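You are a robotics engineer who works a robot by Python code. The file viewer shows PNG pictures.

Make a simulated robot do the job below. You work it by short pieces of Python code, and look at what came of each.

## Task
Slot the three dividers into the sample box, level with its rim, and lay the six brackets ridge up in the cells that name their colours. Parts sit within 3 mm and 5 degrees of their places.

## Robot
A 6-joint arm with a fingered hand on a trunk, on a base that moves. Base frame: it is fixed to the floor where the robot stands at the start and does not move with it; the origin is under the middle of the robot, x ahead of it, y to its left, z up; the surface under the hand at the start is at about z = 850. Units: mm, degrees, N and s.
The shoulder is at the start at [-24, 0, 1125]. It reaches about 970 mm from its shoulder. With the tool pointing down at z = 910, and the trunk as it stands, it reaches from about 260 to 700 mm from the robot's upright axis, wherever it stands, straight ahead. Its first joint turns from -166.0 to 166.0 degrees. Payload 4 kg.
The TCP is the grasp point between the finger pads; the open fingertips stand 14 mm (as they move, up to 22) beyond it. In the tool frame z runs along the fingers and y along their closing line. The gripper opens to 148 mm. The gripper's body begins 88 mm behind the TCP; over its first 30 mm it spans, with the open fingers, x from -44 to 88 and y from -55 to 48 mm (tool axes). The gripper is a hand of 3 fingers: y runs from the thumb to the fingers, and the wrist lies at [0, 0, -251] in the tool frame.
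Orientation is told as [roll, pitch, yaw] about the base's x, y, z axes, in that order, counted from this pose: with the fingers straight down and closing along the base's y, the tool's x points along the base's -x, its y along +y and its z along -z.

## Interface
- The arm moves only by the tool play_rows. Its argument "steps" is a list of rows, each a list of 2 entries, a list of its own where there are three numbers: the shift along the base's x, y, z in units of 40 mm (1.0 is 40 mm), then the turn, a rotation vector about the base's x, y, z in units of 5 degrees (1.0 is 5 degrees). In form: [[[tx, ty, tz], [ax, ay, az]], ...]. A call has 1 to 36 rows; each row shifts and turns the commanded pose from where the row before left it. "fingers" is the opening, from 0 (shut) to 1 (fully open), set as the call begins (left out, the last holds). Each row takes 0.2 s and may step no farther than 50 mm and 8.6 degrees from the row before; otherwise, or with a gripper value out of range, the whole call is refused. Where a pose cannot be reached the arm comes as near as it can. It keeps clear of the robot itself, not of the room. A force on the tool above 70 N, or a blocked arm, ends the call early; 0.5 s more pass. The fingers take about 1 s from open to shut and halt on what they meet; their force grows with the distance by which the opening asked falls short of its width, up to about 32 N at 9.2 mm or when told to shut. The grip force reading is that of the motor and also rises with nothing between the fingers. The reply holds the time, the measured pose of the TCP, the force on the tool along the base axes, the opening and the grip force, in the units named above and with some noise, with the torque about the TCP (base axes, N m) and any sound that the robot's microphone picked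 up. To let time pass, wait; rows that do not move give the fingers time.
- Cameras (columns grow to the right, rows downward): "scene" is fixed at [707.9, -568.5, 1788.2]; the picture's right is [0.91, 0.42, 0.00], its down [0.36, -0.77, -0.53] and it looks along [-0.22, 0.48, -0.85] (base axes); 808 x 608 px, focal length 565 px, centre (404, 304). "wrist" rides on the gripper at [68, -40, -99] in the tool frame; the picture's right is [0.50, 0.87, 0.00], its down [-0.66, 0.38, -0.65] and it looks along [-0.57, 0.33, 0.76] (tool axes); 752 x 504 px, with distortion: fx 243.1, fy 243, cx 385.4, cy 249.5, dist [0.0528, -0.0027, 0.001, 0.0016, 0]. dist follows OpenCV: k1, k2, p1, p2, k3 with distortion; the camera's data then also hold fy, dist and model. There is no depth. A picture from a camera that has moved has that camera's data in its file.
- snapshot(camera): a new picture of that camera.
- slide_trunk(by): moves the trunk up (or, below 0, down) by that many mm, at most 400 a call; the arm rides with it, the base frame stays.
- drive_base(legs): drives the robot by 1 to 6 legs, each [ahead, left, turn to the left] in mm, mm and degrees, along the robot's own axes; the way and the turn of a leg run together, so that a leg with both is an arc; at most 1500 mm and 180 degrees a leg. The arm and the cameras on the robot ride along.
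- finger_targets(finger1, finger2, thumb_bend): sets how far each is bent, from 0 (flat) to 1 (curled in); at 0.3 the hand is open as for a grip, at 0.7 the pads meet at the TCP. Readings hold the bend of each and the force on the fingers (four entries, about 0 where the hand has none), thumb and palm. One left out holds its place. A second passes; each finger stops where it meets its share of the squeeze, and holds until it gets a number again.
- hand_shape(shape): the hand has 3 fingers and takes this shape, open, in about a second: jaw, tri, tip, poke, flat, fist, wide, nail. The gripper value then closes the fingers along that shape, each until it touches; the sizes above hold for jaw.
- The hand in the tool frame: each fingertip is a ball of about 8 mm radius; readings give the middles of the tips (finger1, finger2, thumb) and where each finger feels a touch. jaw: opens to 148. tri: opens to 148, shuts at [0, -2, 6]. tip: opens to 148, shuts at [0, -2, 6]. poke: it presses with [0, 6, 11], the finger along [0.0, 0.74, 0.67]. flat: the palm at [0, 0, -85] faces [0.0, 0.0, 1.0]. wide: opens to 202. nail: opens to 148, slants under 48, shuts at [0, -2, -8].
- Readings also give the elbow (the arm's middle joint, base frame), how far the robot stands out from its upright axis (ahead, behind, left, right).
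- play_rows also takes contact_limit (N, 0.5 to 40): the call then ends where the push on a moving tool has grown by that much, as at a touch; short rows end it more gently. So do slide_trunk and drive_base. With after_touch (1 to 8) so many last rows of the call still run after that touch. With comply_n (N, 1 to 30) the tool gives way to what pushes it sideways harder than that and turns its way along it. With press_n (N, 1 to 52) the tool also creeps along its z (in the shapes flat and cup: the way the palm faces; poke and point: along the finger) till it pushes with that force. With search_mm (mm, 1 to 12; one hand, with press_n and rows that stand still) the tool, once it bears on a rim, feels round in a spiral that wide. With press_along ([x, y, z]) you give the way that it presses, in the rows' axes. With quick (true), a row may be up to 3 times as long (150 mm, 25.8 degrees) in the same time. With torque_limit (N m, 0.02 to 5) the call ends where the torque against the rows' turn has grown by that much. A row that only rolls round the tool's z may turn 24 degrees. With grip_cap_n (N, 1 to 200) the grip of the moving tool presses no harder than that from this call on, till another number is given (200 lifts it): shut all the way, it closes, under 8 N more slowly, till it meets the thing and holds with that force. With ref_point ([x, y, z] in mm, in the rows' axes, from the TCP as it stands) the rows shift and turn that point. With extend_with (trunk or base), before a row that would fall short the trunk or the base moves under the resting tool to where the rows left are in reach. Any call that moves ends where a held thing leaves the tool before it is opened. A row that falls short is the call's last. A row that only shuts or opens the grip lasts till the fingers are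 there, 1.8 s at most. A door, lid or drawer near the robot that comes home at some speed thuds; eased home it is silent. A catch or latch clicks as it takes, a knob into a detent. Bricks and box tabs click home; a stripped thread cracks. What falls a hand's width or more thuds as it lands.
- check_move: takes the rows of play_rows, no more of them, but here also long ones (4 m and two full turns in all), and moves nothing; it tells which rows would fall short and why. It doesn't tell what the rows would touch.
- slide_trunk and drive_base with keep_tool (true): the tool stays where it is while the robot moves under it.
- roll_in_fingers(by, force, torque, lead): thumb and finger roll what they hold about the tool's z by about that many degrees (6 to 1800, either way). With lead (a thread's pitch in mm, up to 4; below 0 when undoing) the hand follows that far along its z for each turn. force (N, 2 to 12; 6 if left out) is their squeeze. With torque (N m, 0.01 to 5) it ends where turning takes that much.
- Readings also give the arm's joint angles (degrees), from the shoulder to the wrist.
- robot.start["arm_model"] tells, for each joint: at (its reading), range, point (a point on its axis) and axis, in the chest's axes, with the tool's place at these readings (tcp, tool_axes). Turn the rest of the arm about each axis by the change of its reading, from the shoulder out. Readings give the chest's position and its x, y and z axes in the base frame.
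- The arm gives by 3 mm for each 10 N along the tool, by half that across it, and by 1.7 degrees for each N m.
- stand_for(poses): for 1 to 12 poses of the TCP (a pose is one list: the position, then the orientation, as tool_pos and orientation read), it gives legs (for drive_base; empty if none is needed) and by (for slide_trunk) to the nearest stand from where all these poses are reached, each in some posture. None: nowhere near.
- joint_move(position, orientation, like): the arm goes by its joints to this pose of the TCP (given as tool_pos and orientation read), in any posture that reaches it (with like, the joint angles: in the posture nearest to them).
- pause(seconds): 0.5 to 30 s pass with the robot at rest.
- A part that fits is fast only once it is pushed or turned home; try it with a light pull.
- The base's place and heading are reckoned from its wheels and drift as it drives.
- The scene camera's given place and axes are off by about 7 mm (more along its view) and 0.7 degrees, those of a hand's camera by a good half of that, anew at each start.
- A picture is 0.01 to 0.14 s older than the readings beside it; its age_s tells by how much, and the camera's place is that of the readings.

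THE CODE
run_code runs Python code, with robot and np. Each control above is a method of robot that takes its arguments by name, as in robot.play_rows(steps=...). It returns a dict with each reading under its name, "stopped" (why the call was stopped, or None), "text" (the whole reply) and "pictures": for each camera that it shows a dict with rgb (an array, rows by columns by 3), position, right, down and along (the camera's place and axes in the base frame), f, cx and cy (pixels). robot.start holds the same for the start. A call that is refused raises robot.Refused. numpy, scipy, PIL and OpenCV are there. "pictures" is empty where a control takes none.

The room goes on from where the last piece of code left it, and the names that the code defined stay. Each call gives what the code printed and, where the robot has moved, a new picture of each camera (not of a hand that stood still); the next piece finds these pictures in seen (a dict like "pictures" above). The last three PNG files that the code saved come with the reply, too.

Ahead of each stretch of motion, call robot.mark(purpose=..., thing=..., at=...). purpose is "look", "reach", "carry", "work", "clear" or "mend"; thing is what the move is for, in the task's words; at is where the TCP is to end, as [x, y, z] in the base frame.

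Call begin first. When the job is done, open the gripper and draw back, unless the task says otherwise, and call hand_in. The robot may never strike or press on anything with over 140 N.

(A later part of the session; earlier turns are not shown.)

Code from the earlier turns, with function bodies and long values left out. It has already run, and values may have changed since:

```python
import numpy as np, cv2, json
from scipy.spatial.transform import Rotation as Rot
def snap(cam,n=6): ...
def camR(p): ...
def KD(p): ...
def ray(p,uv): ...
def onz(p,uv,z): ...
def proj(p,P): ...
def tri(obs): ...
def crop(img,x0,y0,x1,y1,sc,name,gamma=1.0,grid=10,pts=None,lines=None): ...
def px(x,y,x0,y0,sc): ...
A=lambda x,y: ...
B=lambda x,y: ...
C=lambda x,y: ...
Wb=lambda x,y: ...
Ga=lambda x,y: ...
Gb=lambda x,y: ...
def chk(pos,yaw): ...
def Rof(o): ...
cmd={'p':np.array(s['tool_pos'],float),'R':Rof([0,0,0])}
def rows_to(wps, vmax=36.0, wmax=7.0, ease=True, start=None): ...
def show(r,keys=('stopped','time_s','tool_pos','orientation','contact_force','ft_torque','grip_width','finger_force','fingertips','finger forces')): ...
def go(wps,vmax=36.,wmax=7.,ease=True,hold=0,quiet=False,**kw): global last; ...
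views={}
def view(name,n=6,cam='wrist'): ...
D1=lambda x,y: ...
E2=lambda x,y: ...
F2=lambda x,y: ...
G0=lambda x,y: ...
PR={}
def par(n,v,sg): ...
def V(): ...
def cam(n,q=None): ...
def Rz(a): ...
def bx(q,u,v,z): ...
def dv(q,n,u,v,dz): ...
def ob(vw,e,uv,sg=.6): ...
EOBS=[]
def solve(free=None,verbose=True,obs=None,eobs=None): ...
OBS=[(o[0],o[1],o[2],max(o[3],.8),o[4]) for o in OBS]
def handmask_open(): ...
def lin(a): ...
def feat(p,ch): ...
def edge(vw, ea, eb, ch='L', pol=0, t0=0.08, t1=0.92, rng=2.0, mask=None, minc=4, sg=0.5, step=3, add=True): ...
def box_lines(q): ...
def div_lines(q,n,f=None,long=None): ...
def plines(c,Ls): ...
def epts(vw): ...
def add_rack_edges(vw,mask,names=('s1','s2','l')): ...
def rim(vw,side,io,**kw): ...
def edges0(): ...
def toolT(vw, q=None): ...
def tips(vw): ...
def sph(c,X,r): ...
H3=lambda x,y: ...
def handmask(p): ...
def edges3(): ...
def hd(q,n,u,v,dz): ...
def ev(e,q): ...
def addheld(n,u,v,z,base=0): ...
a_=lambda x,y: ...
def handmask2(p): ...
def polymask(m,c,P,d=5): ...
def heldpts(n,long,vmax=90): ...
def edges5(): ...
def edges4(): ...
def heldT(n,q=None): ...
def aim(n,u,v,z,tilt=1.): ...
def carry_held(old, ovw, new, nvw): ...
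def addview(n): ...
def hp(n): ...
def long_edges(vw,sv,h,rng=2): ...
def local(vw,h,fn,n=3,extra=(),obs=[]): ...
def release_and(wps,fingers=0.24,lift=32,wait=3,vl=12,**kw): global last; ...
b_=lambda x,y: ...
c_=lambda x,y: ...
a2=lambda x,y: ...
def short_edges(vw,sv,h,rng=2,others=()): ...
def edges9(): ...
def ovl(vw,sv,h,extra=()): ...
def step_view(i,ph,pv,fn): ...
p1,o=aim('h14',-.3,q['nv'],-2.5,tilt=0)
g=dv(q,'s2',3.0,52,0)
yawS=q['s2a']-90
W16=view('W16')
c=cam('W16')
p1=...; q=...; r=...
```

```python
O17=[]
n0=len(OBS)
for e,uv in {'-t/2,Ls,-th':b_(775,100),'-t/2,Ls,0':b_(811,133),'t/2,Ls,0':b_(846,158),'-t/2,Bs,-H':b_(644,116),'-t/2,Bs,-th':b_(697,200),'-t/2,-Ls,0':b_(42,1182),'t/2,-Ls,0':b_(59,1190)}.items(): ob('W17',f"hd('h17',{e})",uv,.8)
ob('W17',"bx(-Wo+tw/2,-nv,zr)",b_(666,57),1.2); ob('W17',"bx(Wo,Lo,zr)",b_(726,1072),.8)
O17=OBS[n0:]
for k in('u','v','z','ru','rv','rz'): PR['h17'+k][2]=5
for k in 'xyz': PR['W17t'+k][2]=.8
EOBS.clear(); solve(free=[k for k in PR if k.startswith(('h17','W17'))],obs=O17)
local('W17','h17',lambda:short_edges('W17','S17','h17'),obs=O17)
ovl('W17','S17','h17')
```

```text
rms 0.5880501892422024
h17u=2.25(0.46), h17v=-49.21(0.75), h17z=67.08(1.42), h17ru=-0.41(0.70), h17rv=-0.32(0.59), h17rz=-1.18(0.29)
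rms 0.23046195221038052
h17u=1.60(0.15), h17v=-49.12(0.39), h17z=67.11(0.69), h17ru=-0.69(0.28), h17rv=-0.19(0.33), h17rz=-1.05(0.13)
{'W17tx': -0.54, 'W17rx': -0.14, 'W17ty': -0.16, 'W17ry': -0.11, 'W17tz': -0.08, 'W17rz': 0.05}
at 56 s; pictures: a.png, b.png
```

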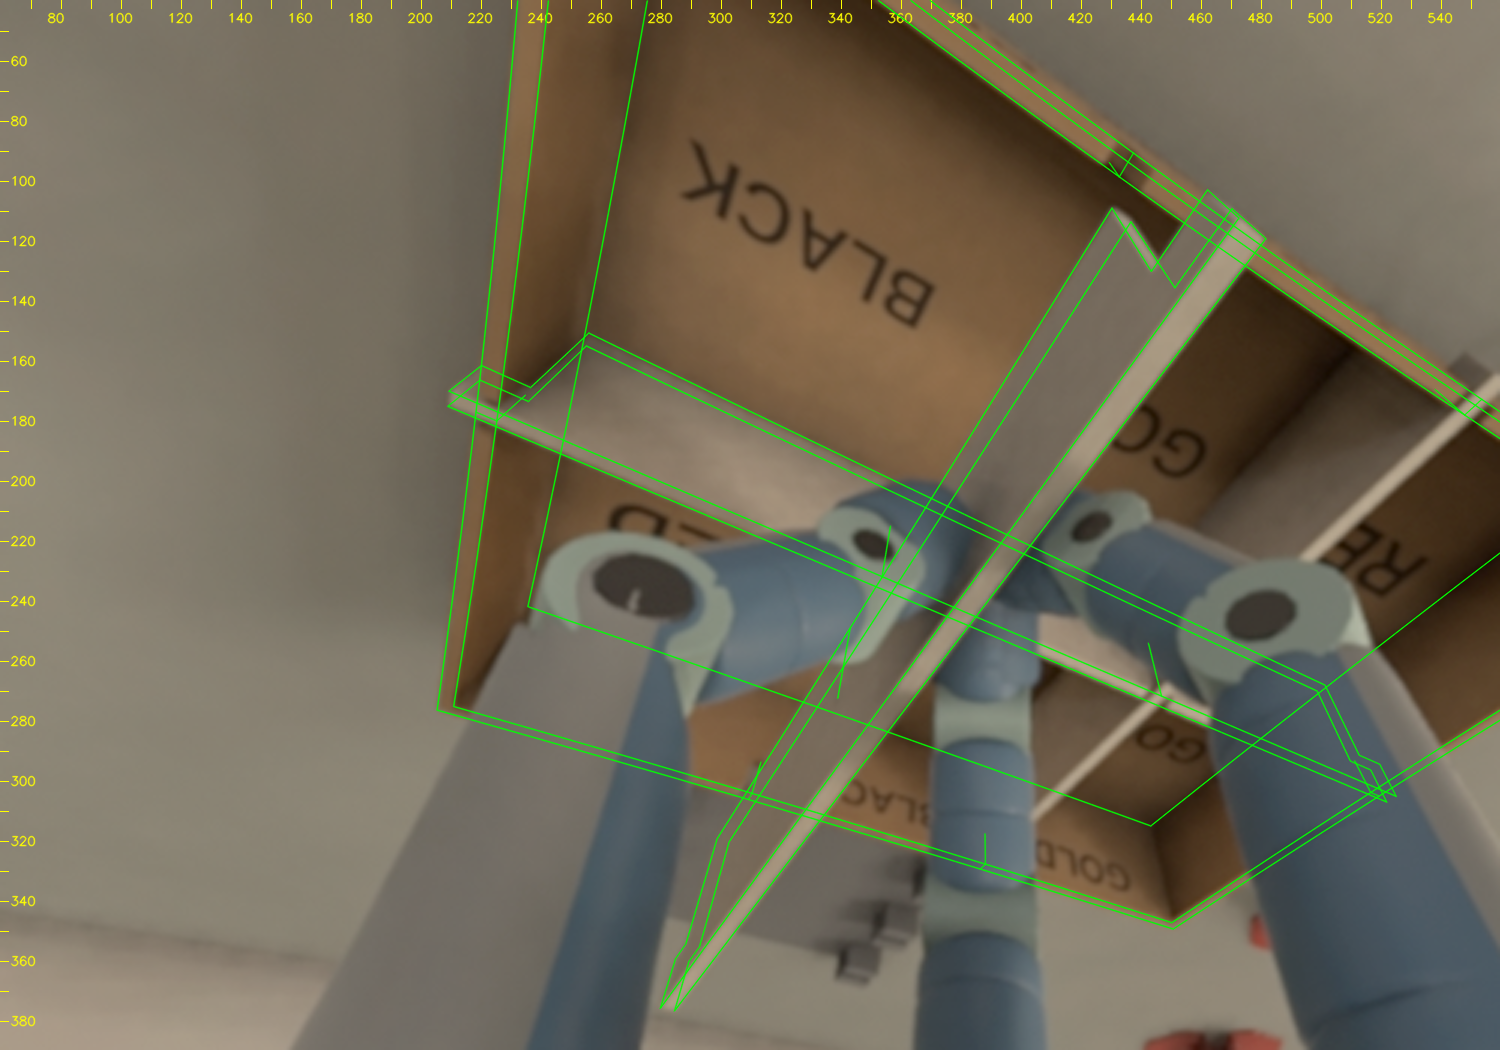

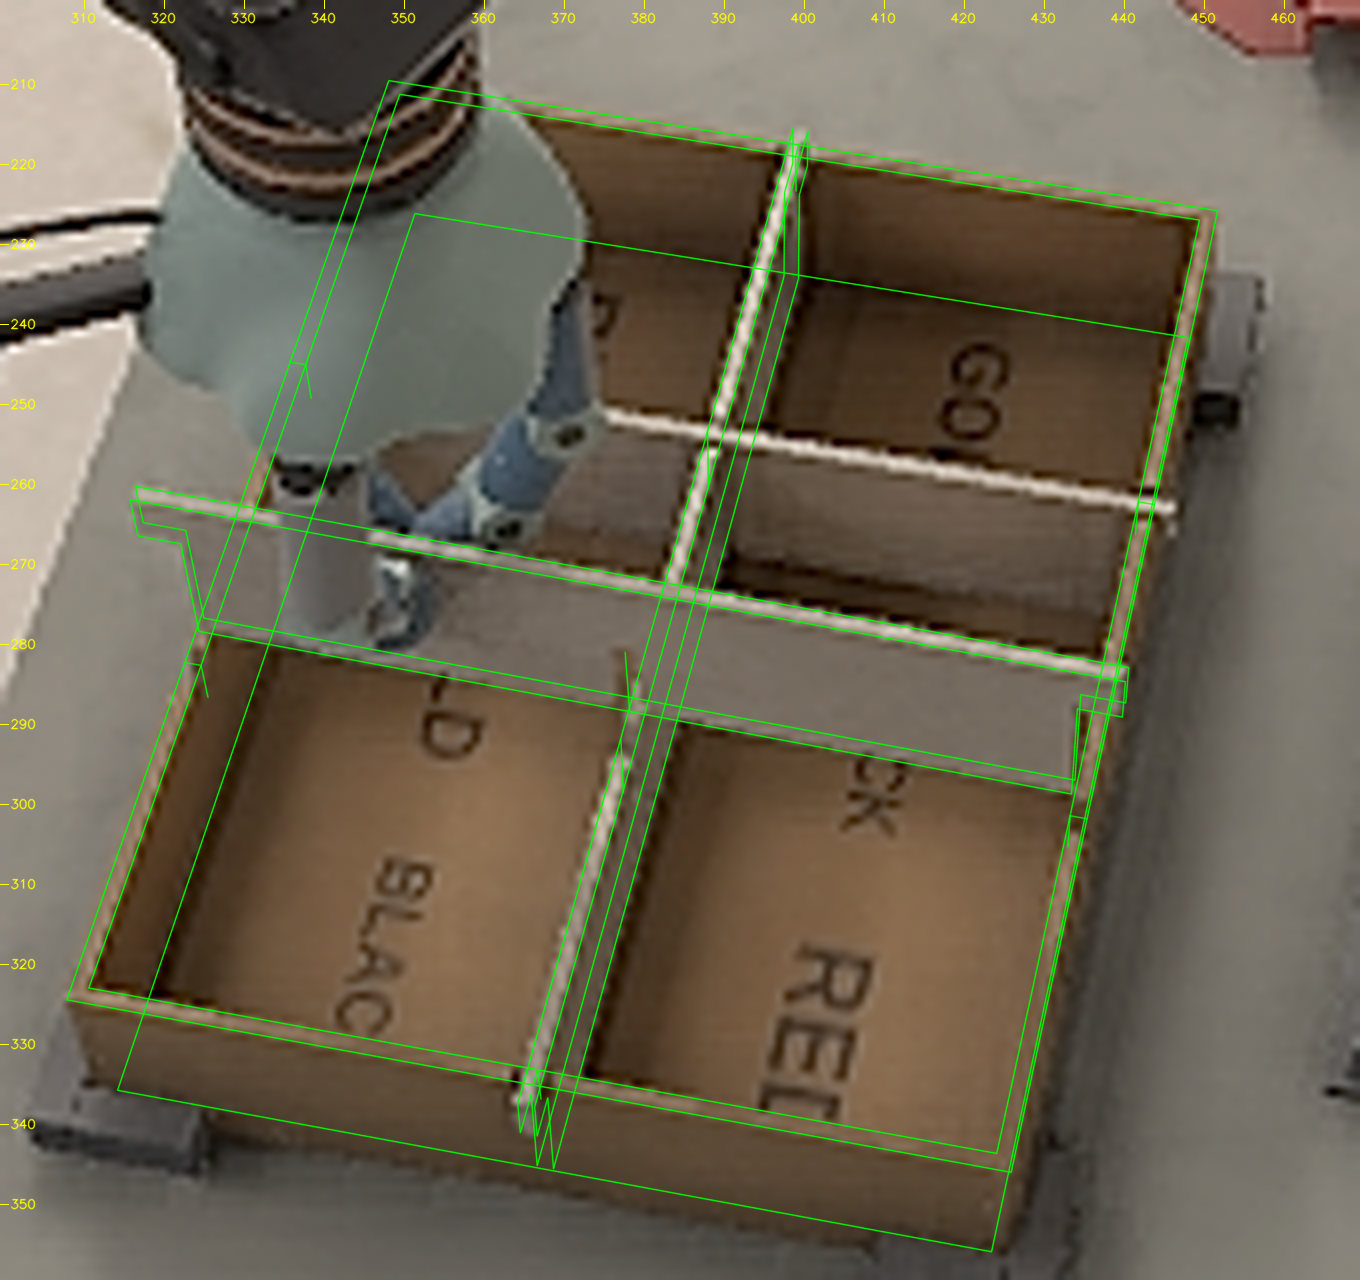

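```python
q=V(); p,o=aim('h17',-.4,-q['nv'],52,tilt=.7); print(p,o)
go([(p,o)],vmax=5)
step_view(18,'h17','W17',short_edges); ovl('W18','S18','h18')
crop(views['S18'],310,250,450,320,10,'b.png',.7)
```

```text
[357.3 -58.  945.1] [ 1.1 -0.2 13.6]
{'stopped': None, 'time_s': 57.1, 'tool_pos': [358.5, -58.8, 945.4], 'orientation': [0.9, 0.0, 13.2], 'contact_force': [-0.1, 0.5, -0.5], 'ft_torque': [-0.01, 0.02, 0.0], 'grip_width': 3.3, 'finger_force': 31.7, 'fingertips': [[3.7, 4.0, 4.1], [-5.6, 3.8, 5.0], [0.5, -10.5, 5.7]], 'finger forces': [0.1, 0.0, 0.0, 0.0, 29.8, 0.0]}
['touch: [-, -, [-0.1, -4.7, 5.2]]', "joints allow a turn about the tool's z of: [290.0, -50.0]"]
h18 {'u': -0.56, 'v': -45.44, 'z': 52.95, 'ru': -0.13, 'rv': -0.05, 'rz': -0.09}
rms 0.1688429612515191
h18u=0.11(0.13), h18v=-46.44(0.39), h18z=53.15(0.67), h18ru=-0.24(0.25), h18rv=-0.10(0.32), h18rz=-0.10(0.15)
{'W18tx': 0.83, 'W18rx': -0.13, 'W18ty': -0.58, 'W18ry': -0.03, 'W18tz': 0.2, 'W18rz': 0.01}
at 57 s; pictures: scene, wrist, a.png, b.png
```

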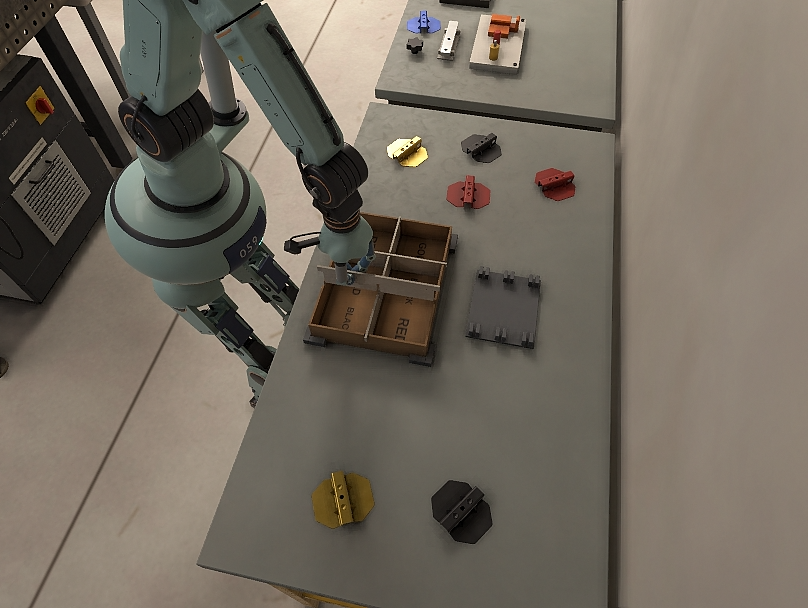

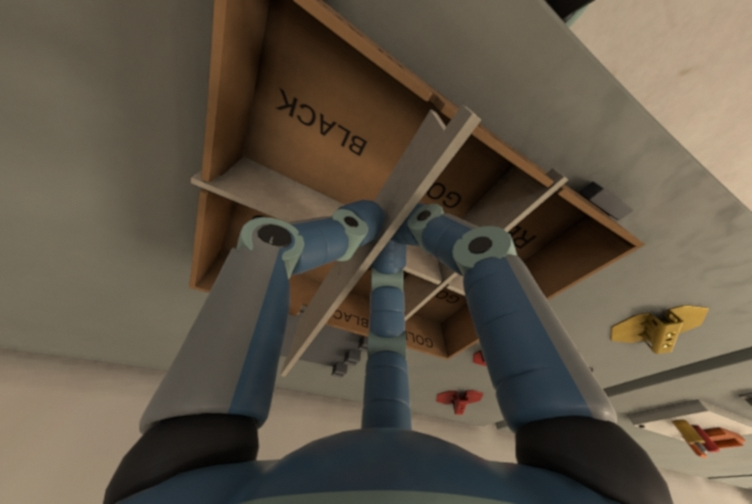

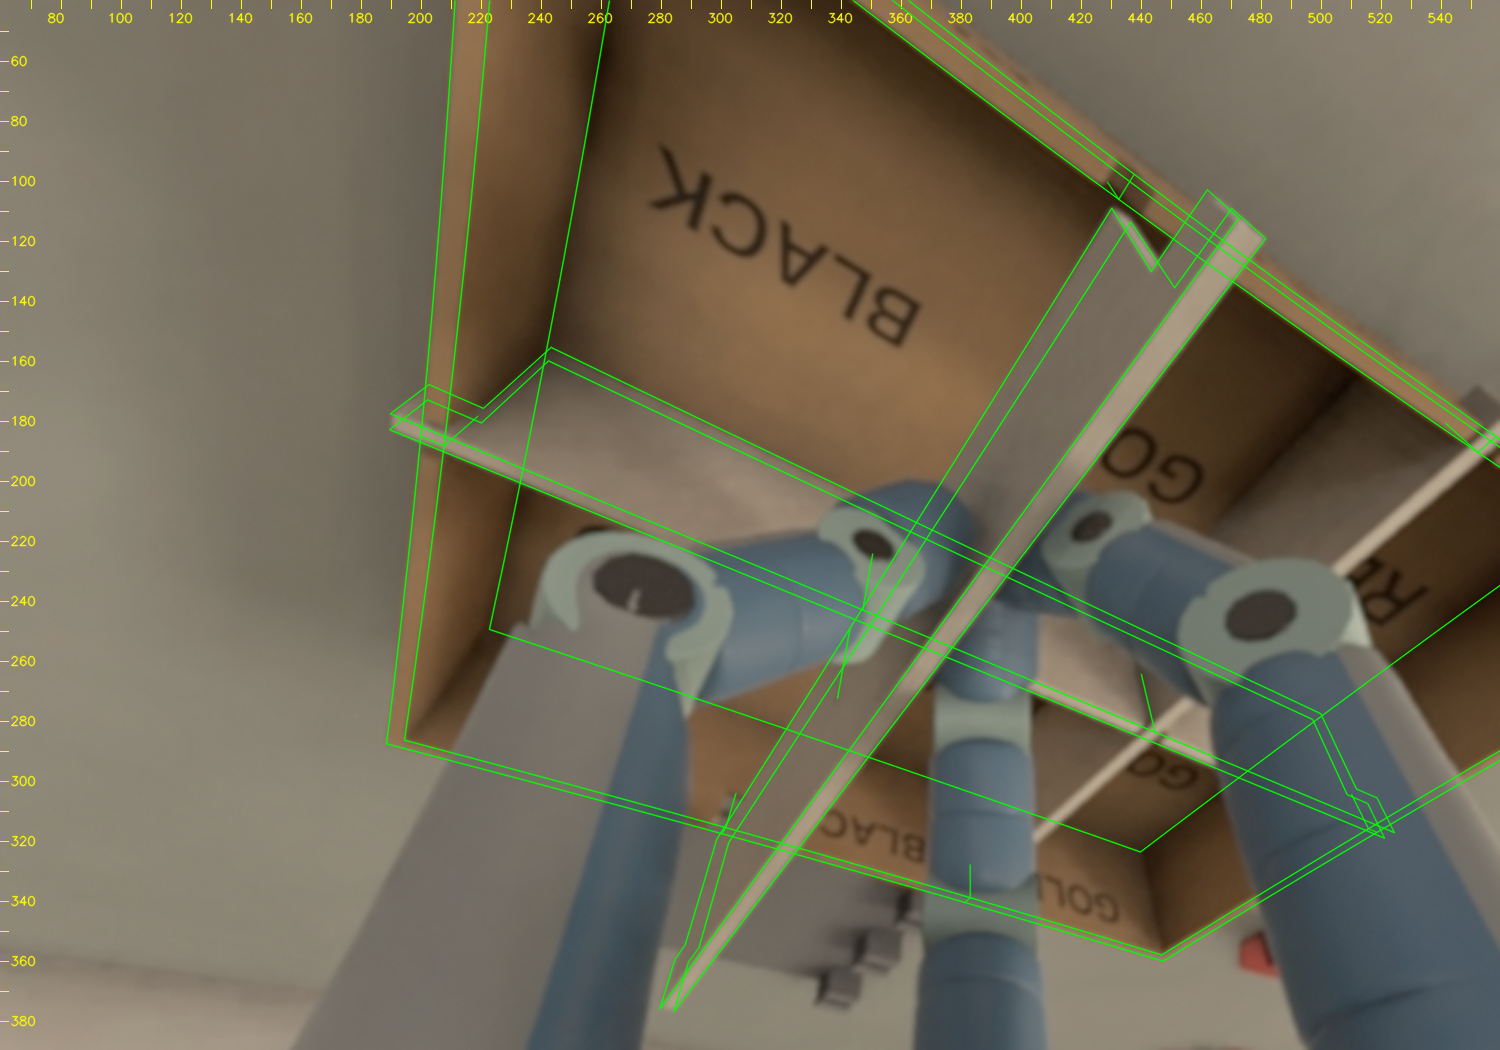

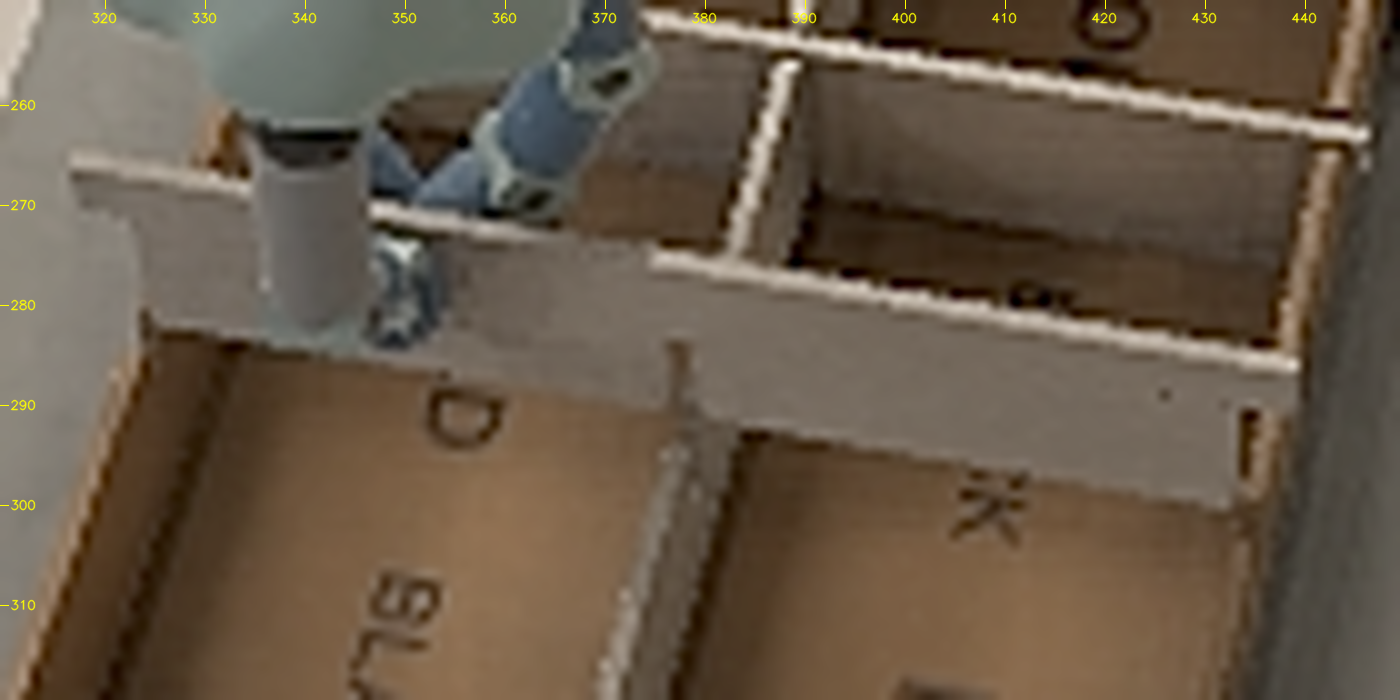

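```python
q=V(); p1,o=aim('h18',-.1,-q['nv'],49,tilt=0); p2,_=aim('h18',-.1,-q['nv'],-2.5,tilt=0); print(p1,o)
r=go([(p1,o),(p2,o)],vmax=3.5,contact_limit=4)
step_view(19,'h18','W18',short_edges); ovl('W19','S19','h19')
crop(views['S19'],310,250,450,330,10,'b.png',.7)
```

```text
[357.2 -58.7 940.9] [ 1.1 -0.2 13.7]
{'stopped': "stopped in row 18: the force on the tool changed by as much as was asked; the commanded pose now lies on the row's line, as far along as the tool got", 'time_s': 61.2, 'tool_pos': [357.9, -58.9, 893.2], 'orientation': [0.9, 0.1, 13.2], 'contact_force': [0.1, 0.3, 1.0], 'ft_torque': [-0.03, 0.02, -0.03], 'grip_width': 3.4, 'finger_force': 32.6, 'fingertips': [[3.7, 4.0, 4.1], [-5.6, 3.8, 5.0], [0.5, -10.5, 5.7]], 'finger forces': [0.0, 0.1, 0.0, 0.0, 30.6, 0.0]}
['touch: [-, -, [0.9, -4.5, 4.9]]', "joints allow a turn about the tool's z of: [290.0, -50.0]", "stopped in row 18: the force on the tool changed by as much as was asked; the commanded pose now lies on the row's line, as far along as the tool got"]
h19 {'u': -0.7, 'v': -47.32, 'z': 0.59, 'ru': -0.16, 'rv': -0.1, 'rz': -0.17}
rms 0.20690620748306493
h19u=-0.67(0.10), h19v=-47.15(0.40), h19z=0.58(0.80), h19ru=0.09(0.27), h19rv=0.25(0.56), h19rz=-0.05(0.23)
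{'W19tx': -0.01, 'W19rx': -0.09, 'W19ty': 0.29, 'W19ry': -0.01, 'W19tz': -0.25, 'W19rz': 0.03}
at 61 s; pictures: scene, wrist, a.png, b.png
```

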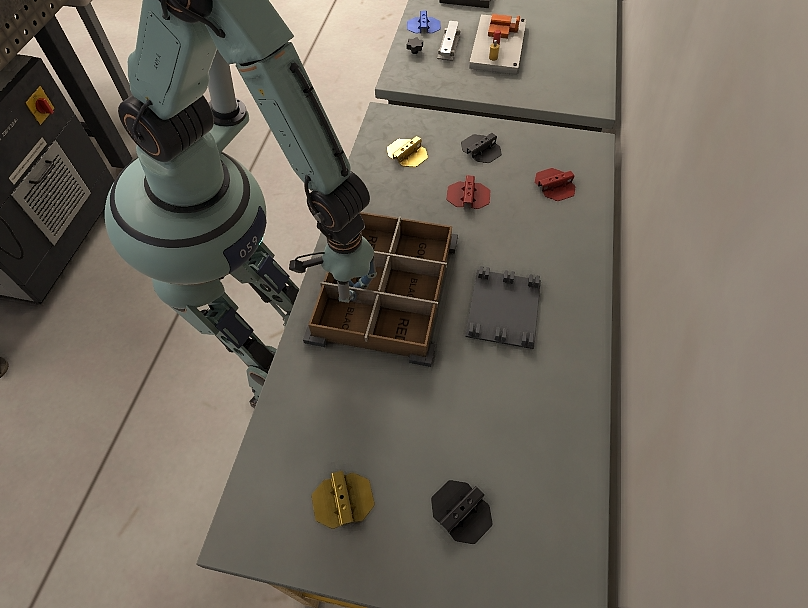

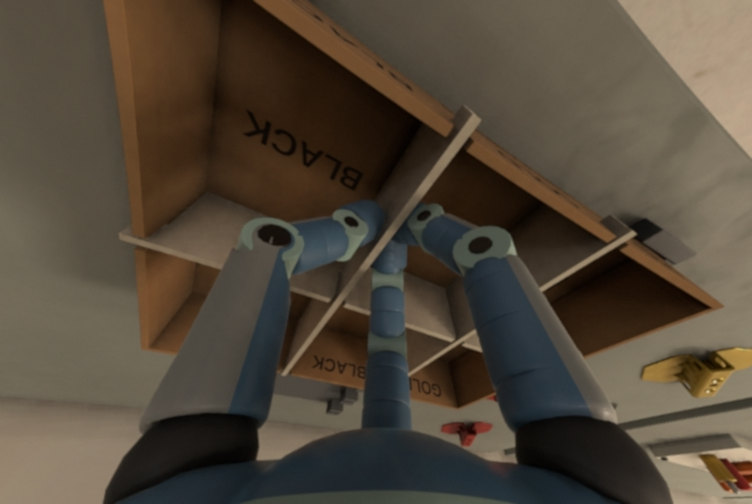

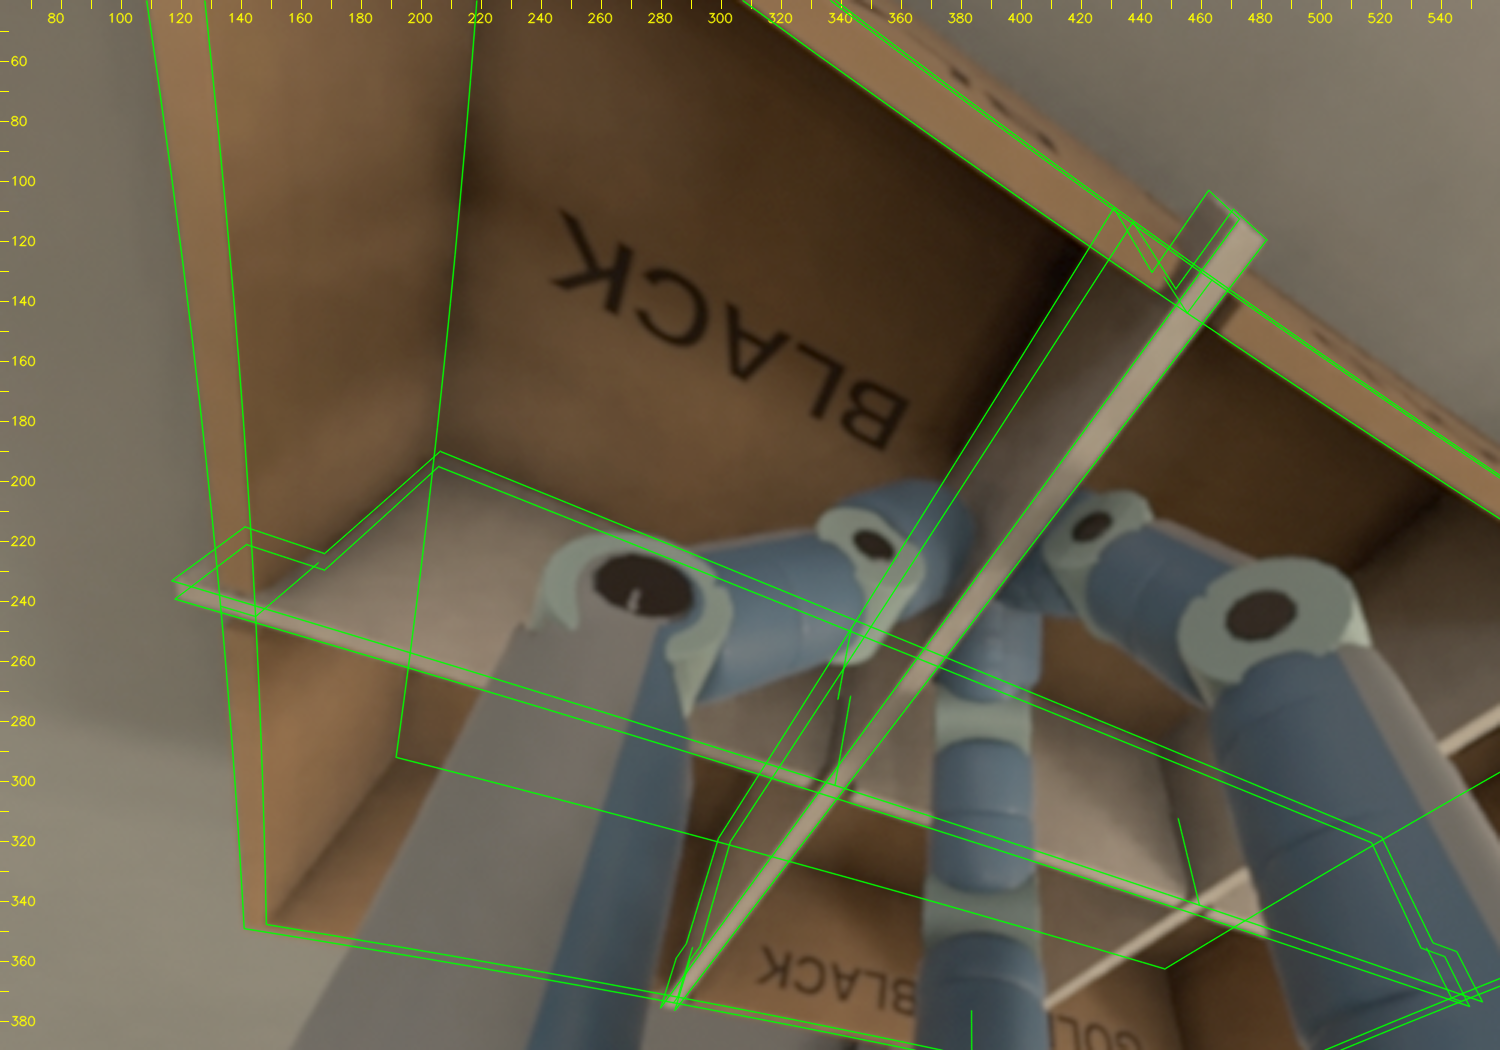

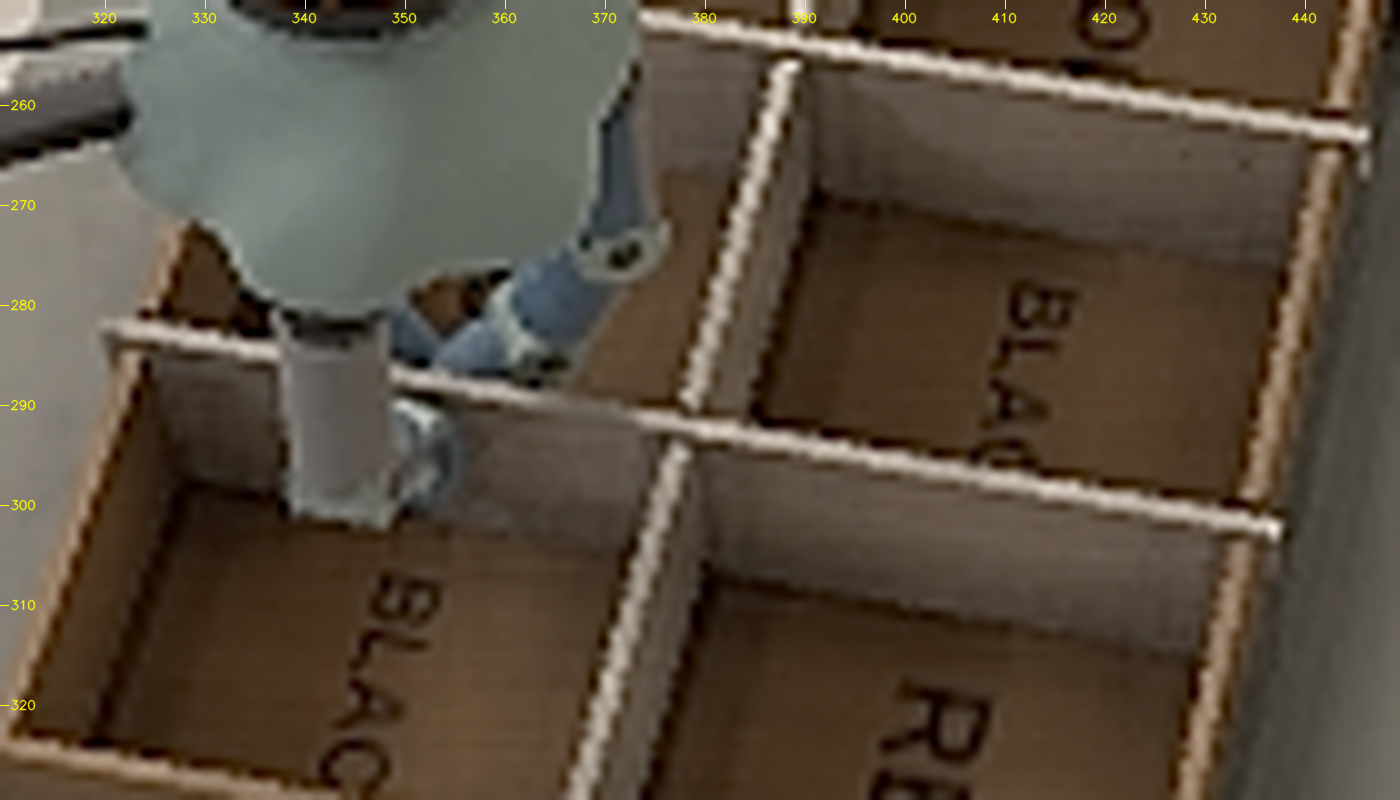

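```python
cmd['p'][:2]=p2[:2]; cmd['R']=Rof(o); cmd['p'][2]=892.0
# wrist camera in the tool frame (mean over views)
Ts=[];Rs=[]
for vw in [k for k in views if k[0]=='W' and k+'tx' in PR]:
    R,p=toolT(vw); c=cam(vw); Ts.append(R.T@(c['position']-p)); Rs.append(R.T@camR(c))
Tc=np.mean(Ts,0); Rc=Rot.from_matrix(np.array(Rs)).mean().as_matrix(); print(Tc,np.std(Ts,0))
CT=dict(views['W0']); CT.update(position=Tc,right=Rc[:,0],down=Rc[:,1],along=Rc[:,2])
def onx(uv,x):
    d=ray(CT,uv)[0]; return Tc+d*(x-Tc[0])/d[0]
for nm,pip,dip in [('open',(166,219),(187,150)),('.32',(195,221),(292,196)),('.24',(227,225),(316.5,206)),('shut',(274,234.5),(351.5,221.5))]:
    print(nm,[ (w,onx(pip,w),onx(dip,w-1)) for w in(9,11)])
crop(views['S9'],445,195,530,290,12,'a.png',.7)
crop(views['S16'],475,195,560,295,12,'b.png',.7)
crop(views['W9'],170,160,430,440,5,'c.png',.7)
```

```text
[ 64.8 -37.4 -97.7] [0.8 0.7 0.8]
open [(9, array([  9. , -66. , -47.4]), array([  8. , -78.2, -16.1])), (11, array([ 11. , -64.9, -49.2]), array([ 10. , -76.8, -18.9]))]
.32 [(9, array([  9. , -61.4, -44.8]), array([  8. , -45.3, -14.9])), (11, array([ 11. , -60.6, -46.7]), array([ 10. , -45.1, -17.8]))]
.24 [(9, array([  9. , -55.3, -42.2]), array([  8. , -36. , -14.1])), (11, array([ 11. , -54.7, -44.2]), array([ 10., -36., -17.]))]
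shut [(9, array([  9. , -44. , -38.9]), array([  8. , -21. , -13.7])), (11, array([ 11. , -43.8, -41.1]), array([ 10. , -21.6, -16.6]))]
at 61 s; pictures: a.png, b.png, c.png
```

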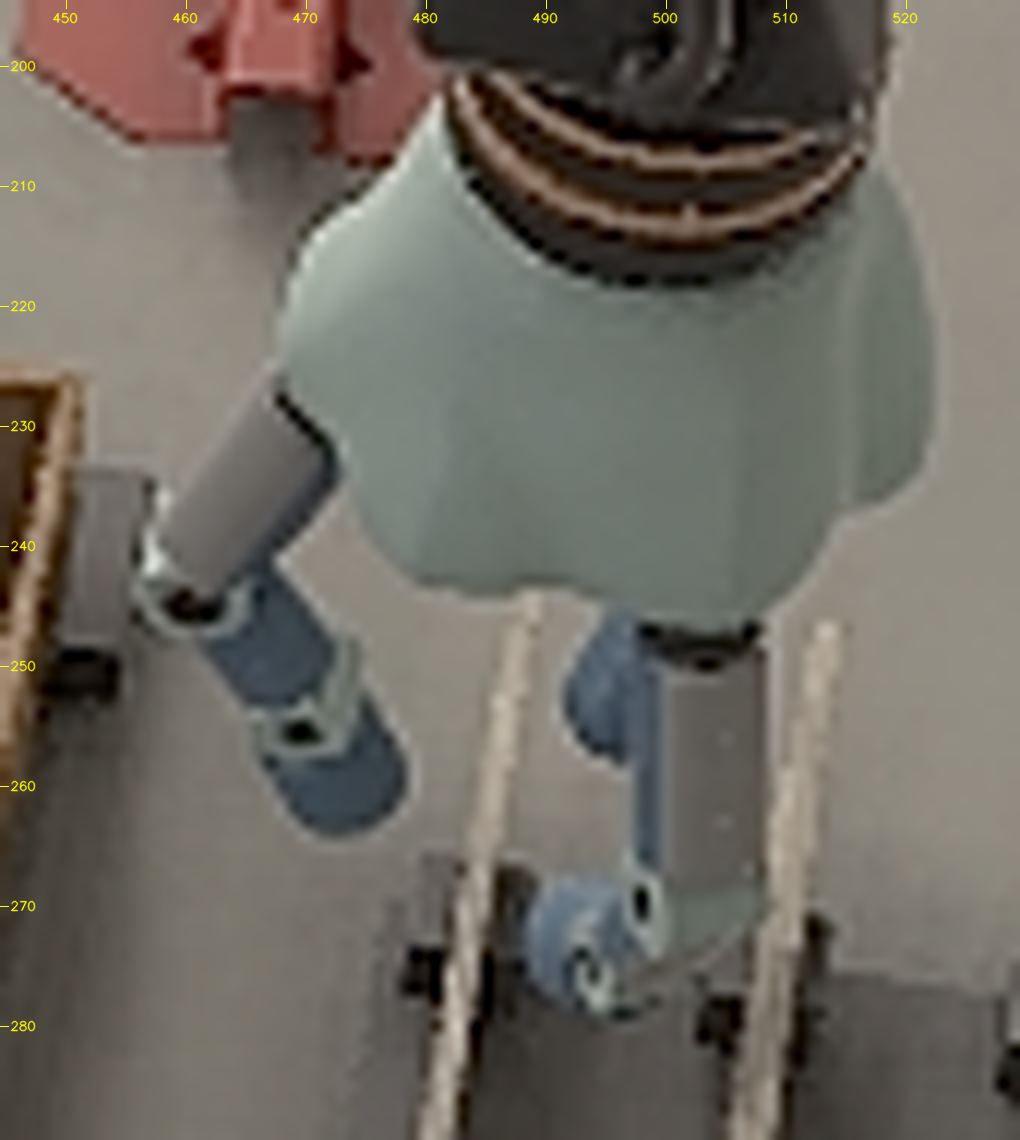

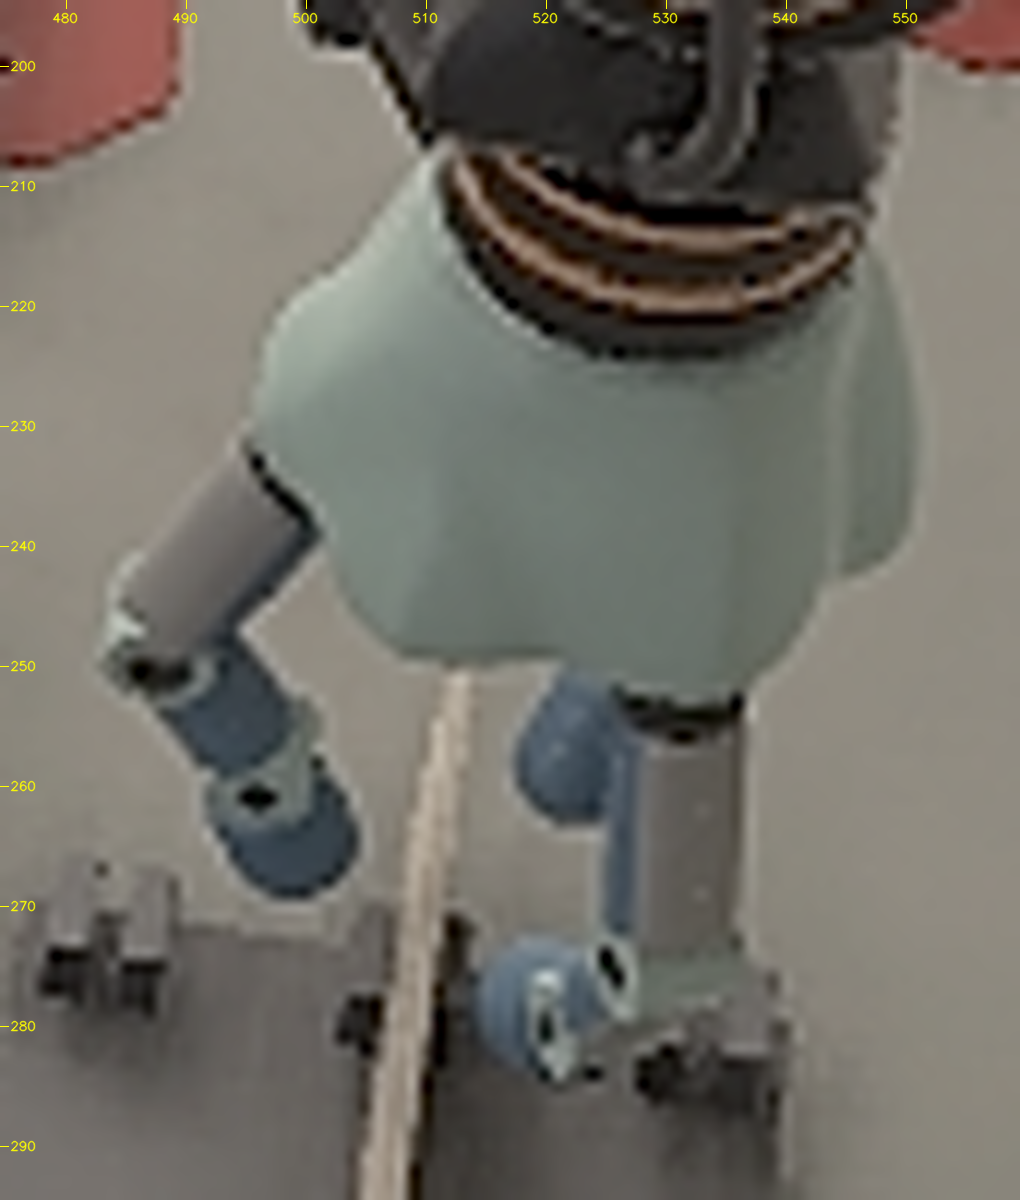

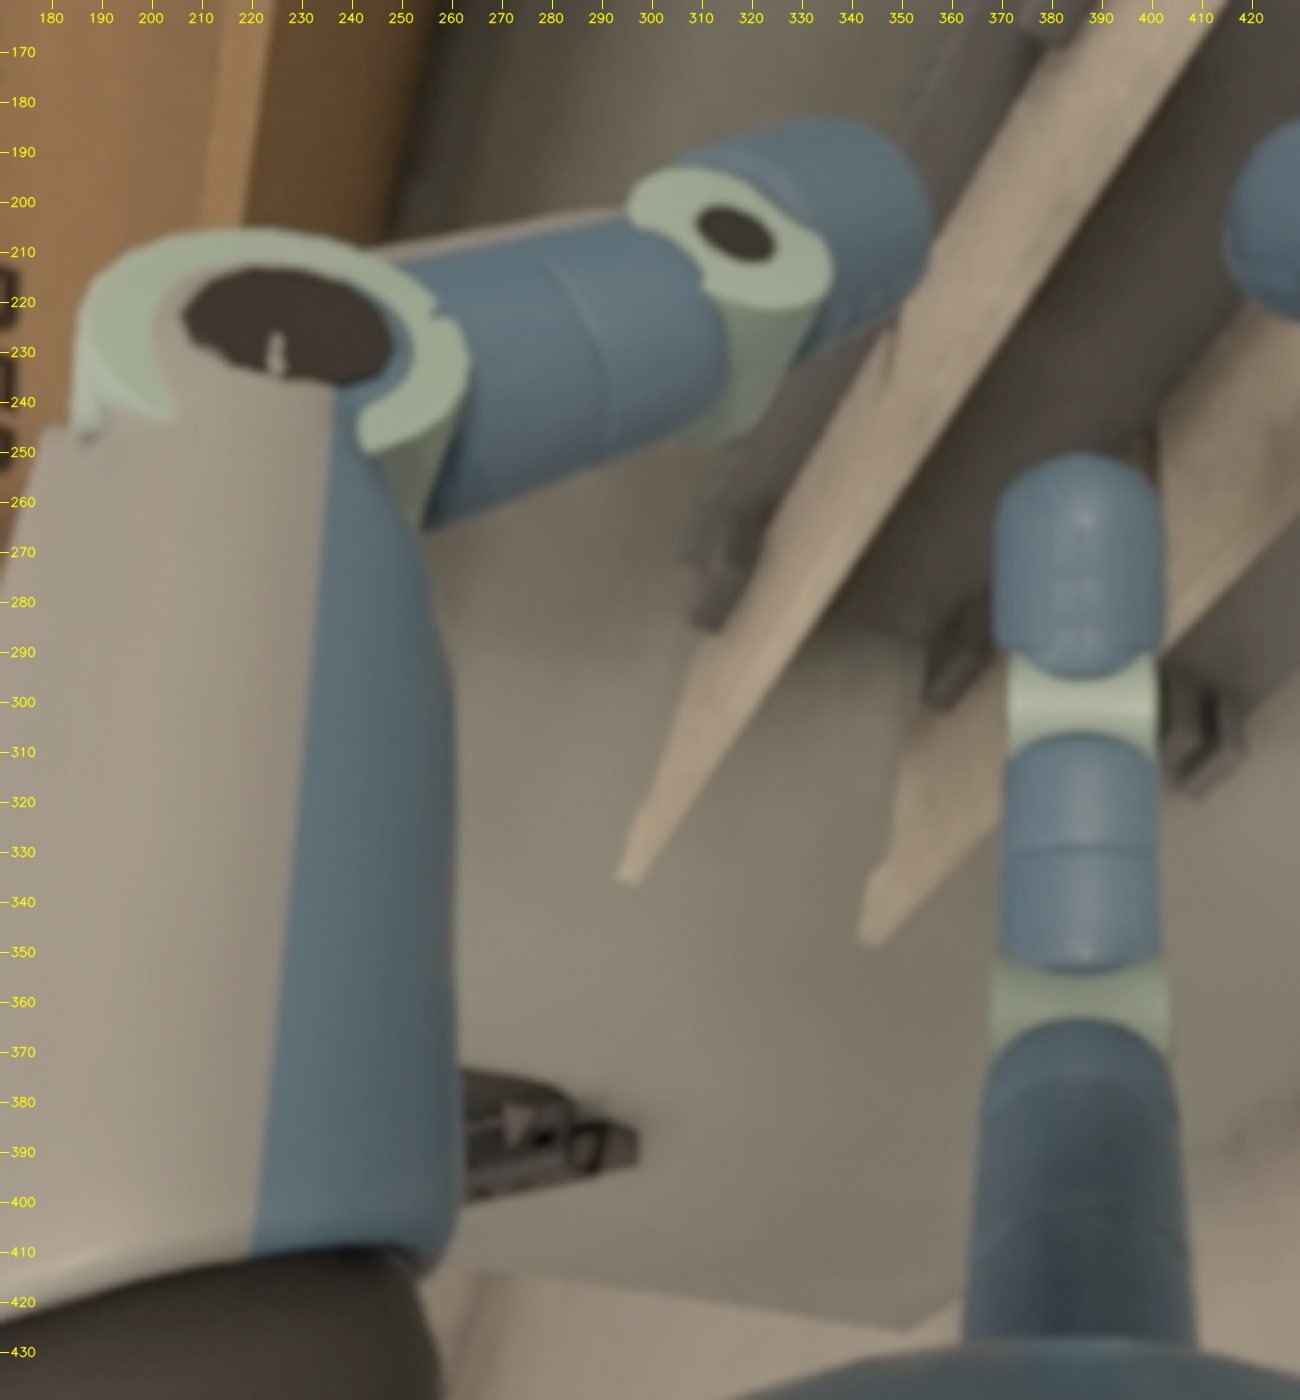

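```python
for k in ('W0','W3','W9','W5','W16','W17'): print(k,views[k]['state']['bend'],views[k]['state']['fingertips'])
crop(views['W13'],565,262,690,345,11,'a.png',.7)
crop(views['W1'],595,50,730,180,9,'b.png',.7)
crop(views['S12'],380,125,440,175,20,'c.png',.9)
```

```text
W0 [0.3, 0.3, 0.3] [[71.1, 41.9, 6.4], [-71.3, 40.1, 6.2], [-0.3, -81.4, 5.0]]
W3 [0.56, 0.56, 0.55] [[27.6, 15.8, 6.2], [-27.9, 16.0, 6.1], [-0.3, -36.7, 6.2]]
W9 [0.61, 0.61, 0.6] [[22.4, 12.9, 5.8], [-21.9, 13.2, 5.8], [-0.4, -25.7, 6.2]]
W5 [0.71, 0.72, 0.68] [[5.1, 3.4, 5.1], [-4.1, 4.4, 2.4], [0.3, -9.4, 5.4]]
W16 [0.6, 0.61, 0.61] [[22.0, 12.6, 5.8], [-21.7, 13.0, 5.7], [-0.1, -26.2, 6.1]]
W17 [0.71, 0.71, 0.68] [[3.7, 4.0, 4.1], [-5.6, 3.8, 5.0], [0.5, -10.5, 5.7]]
at 61 s; pictures: a.png, b.png, c.png
```

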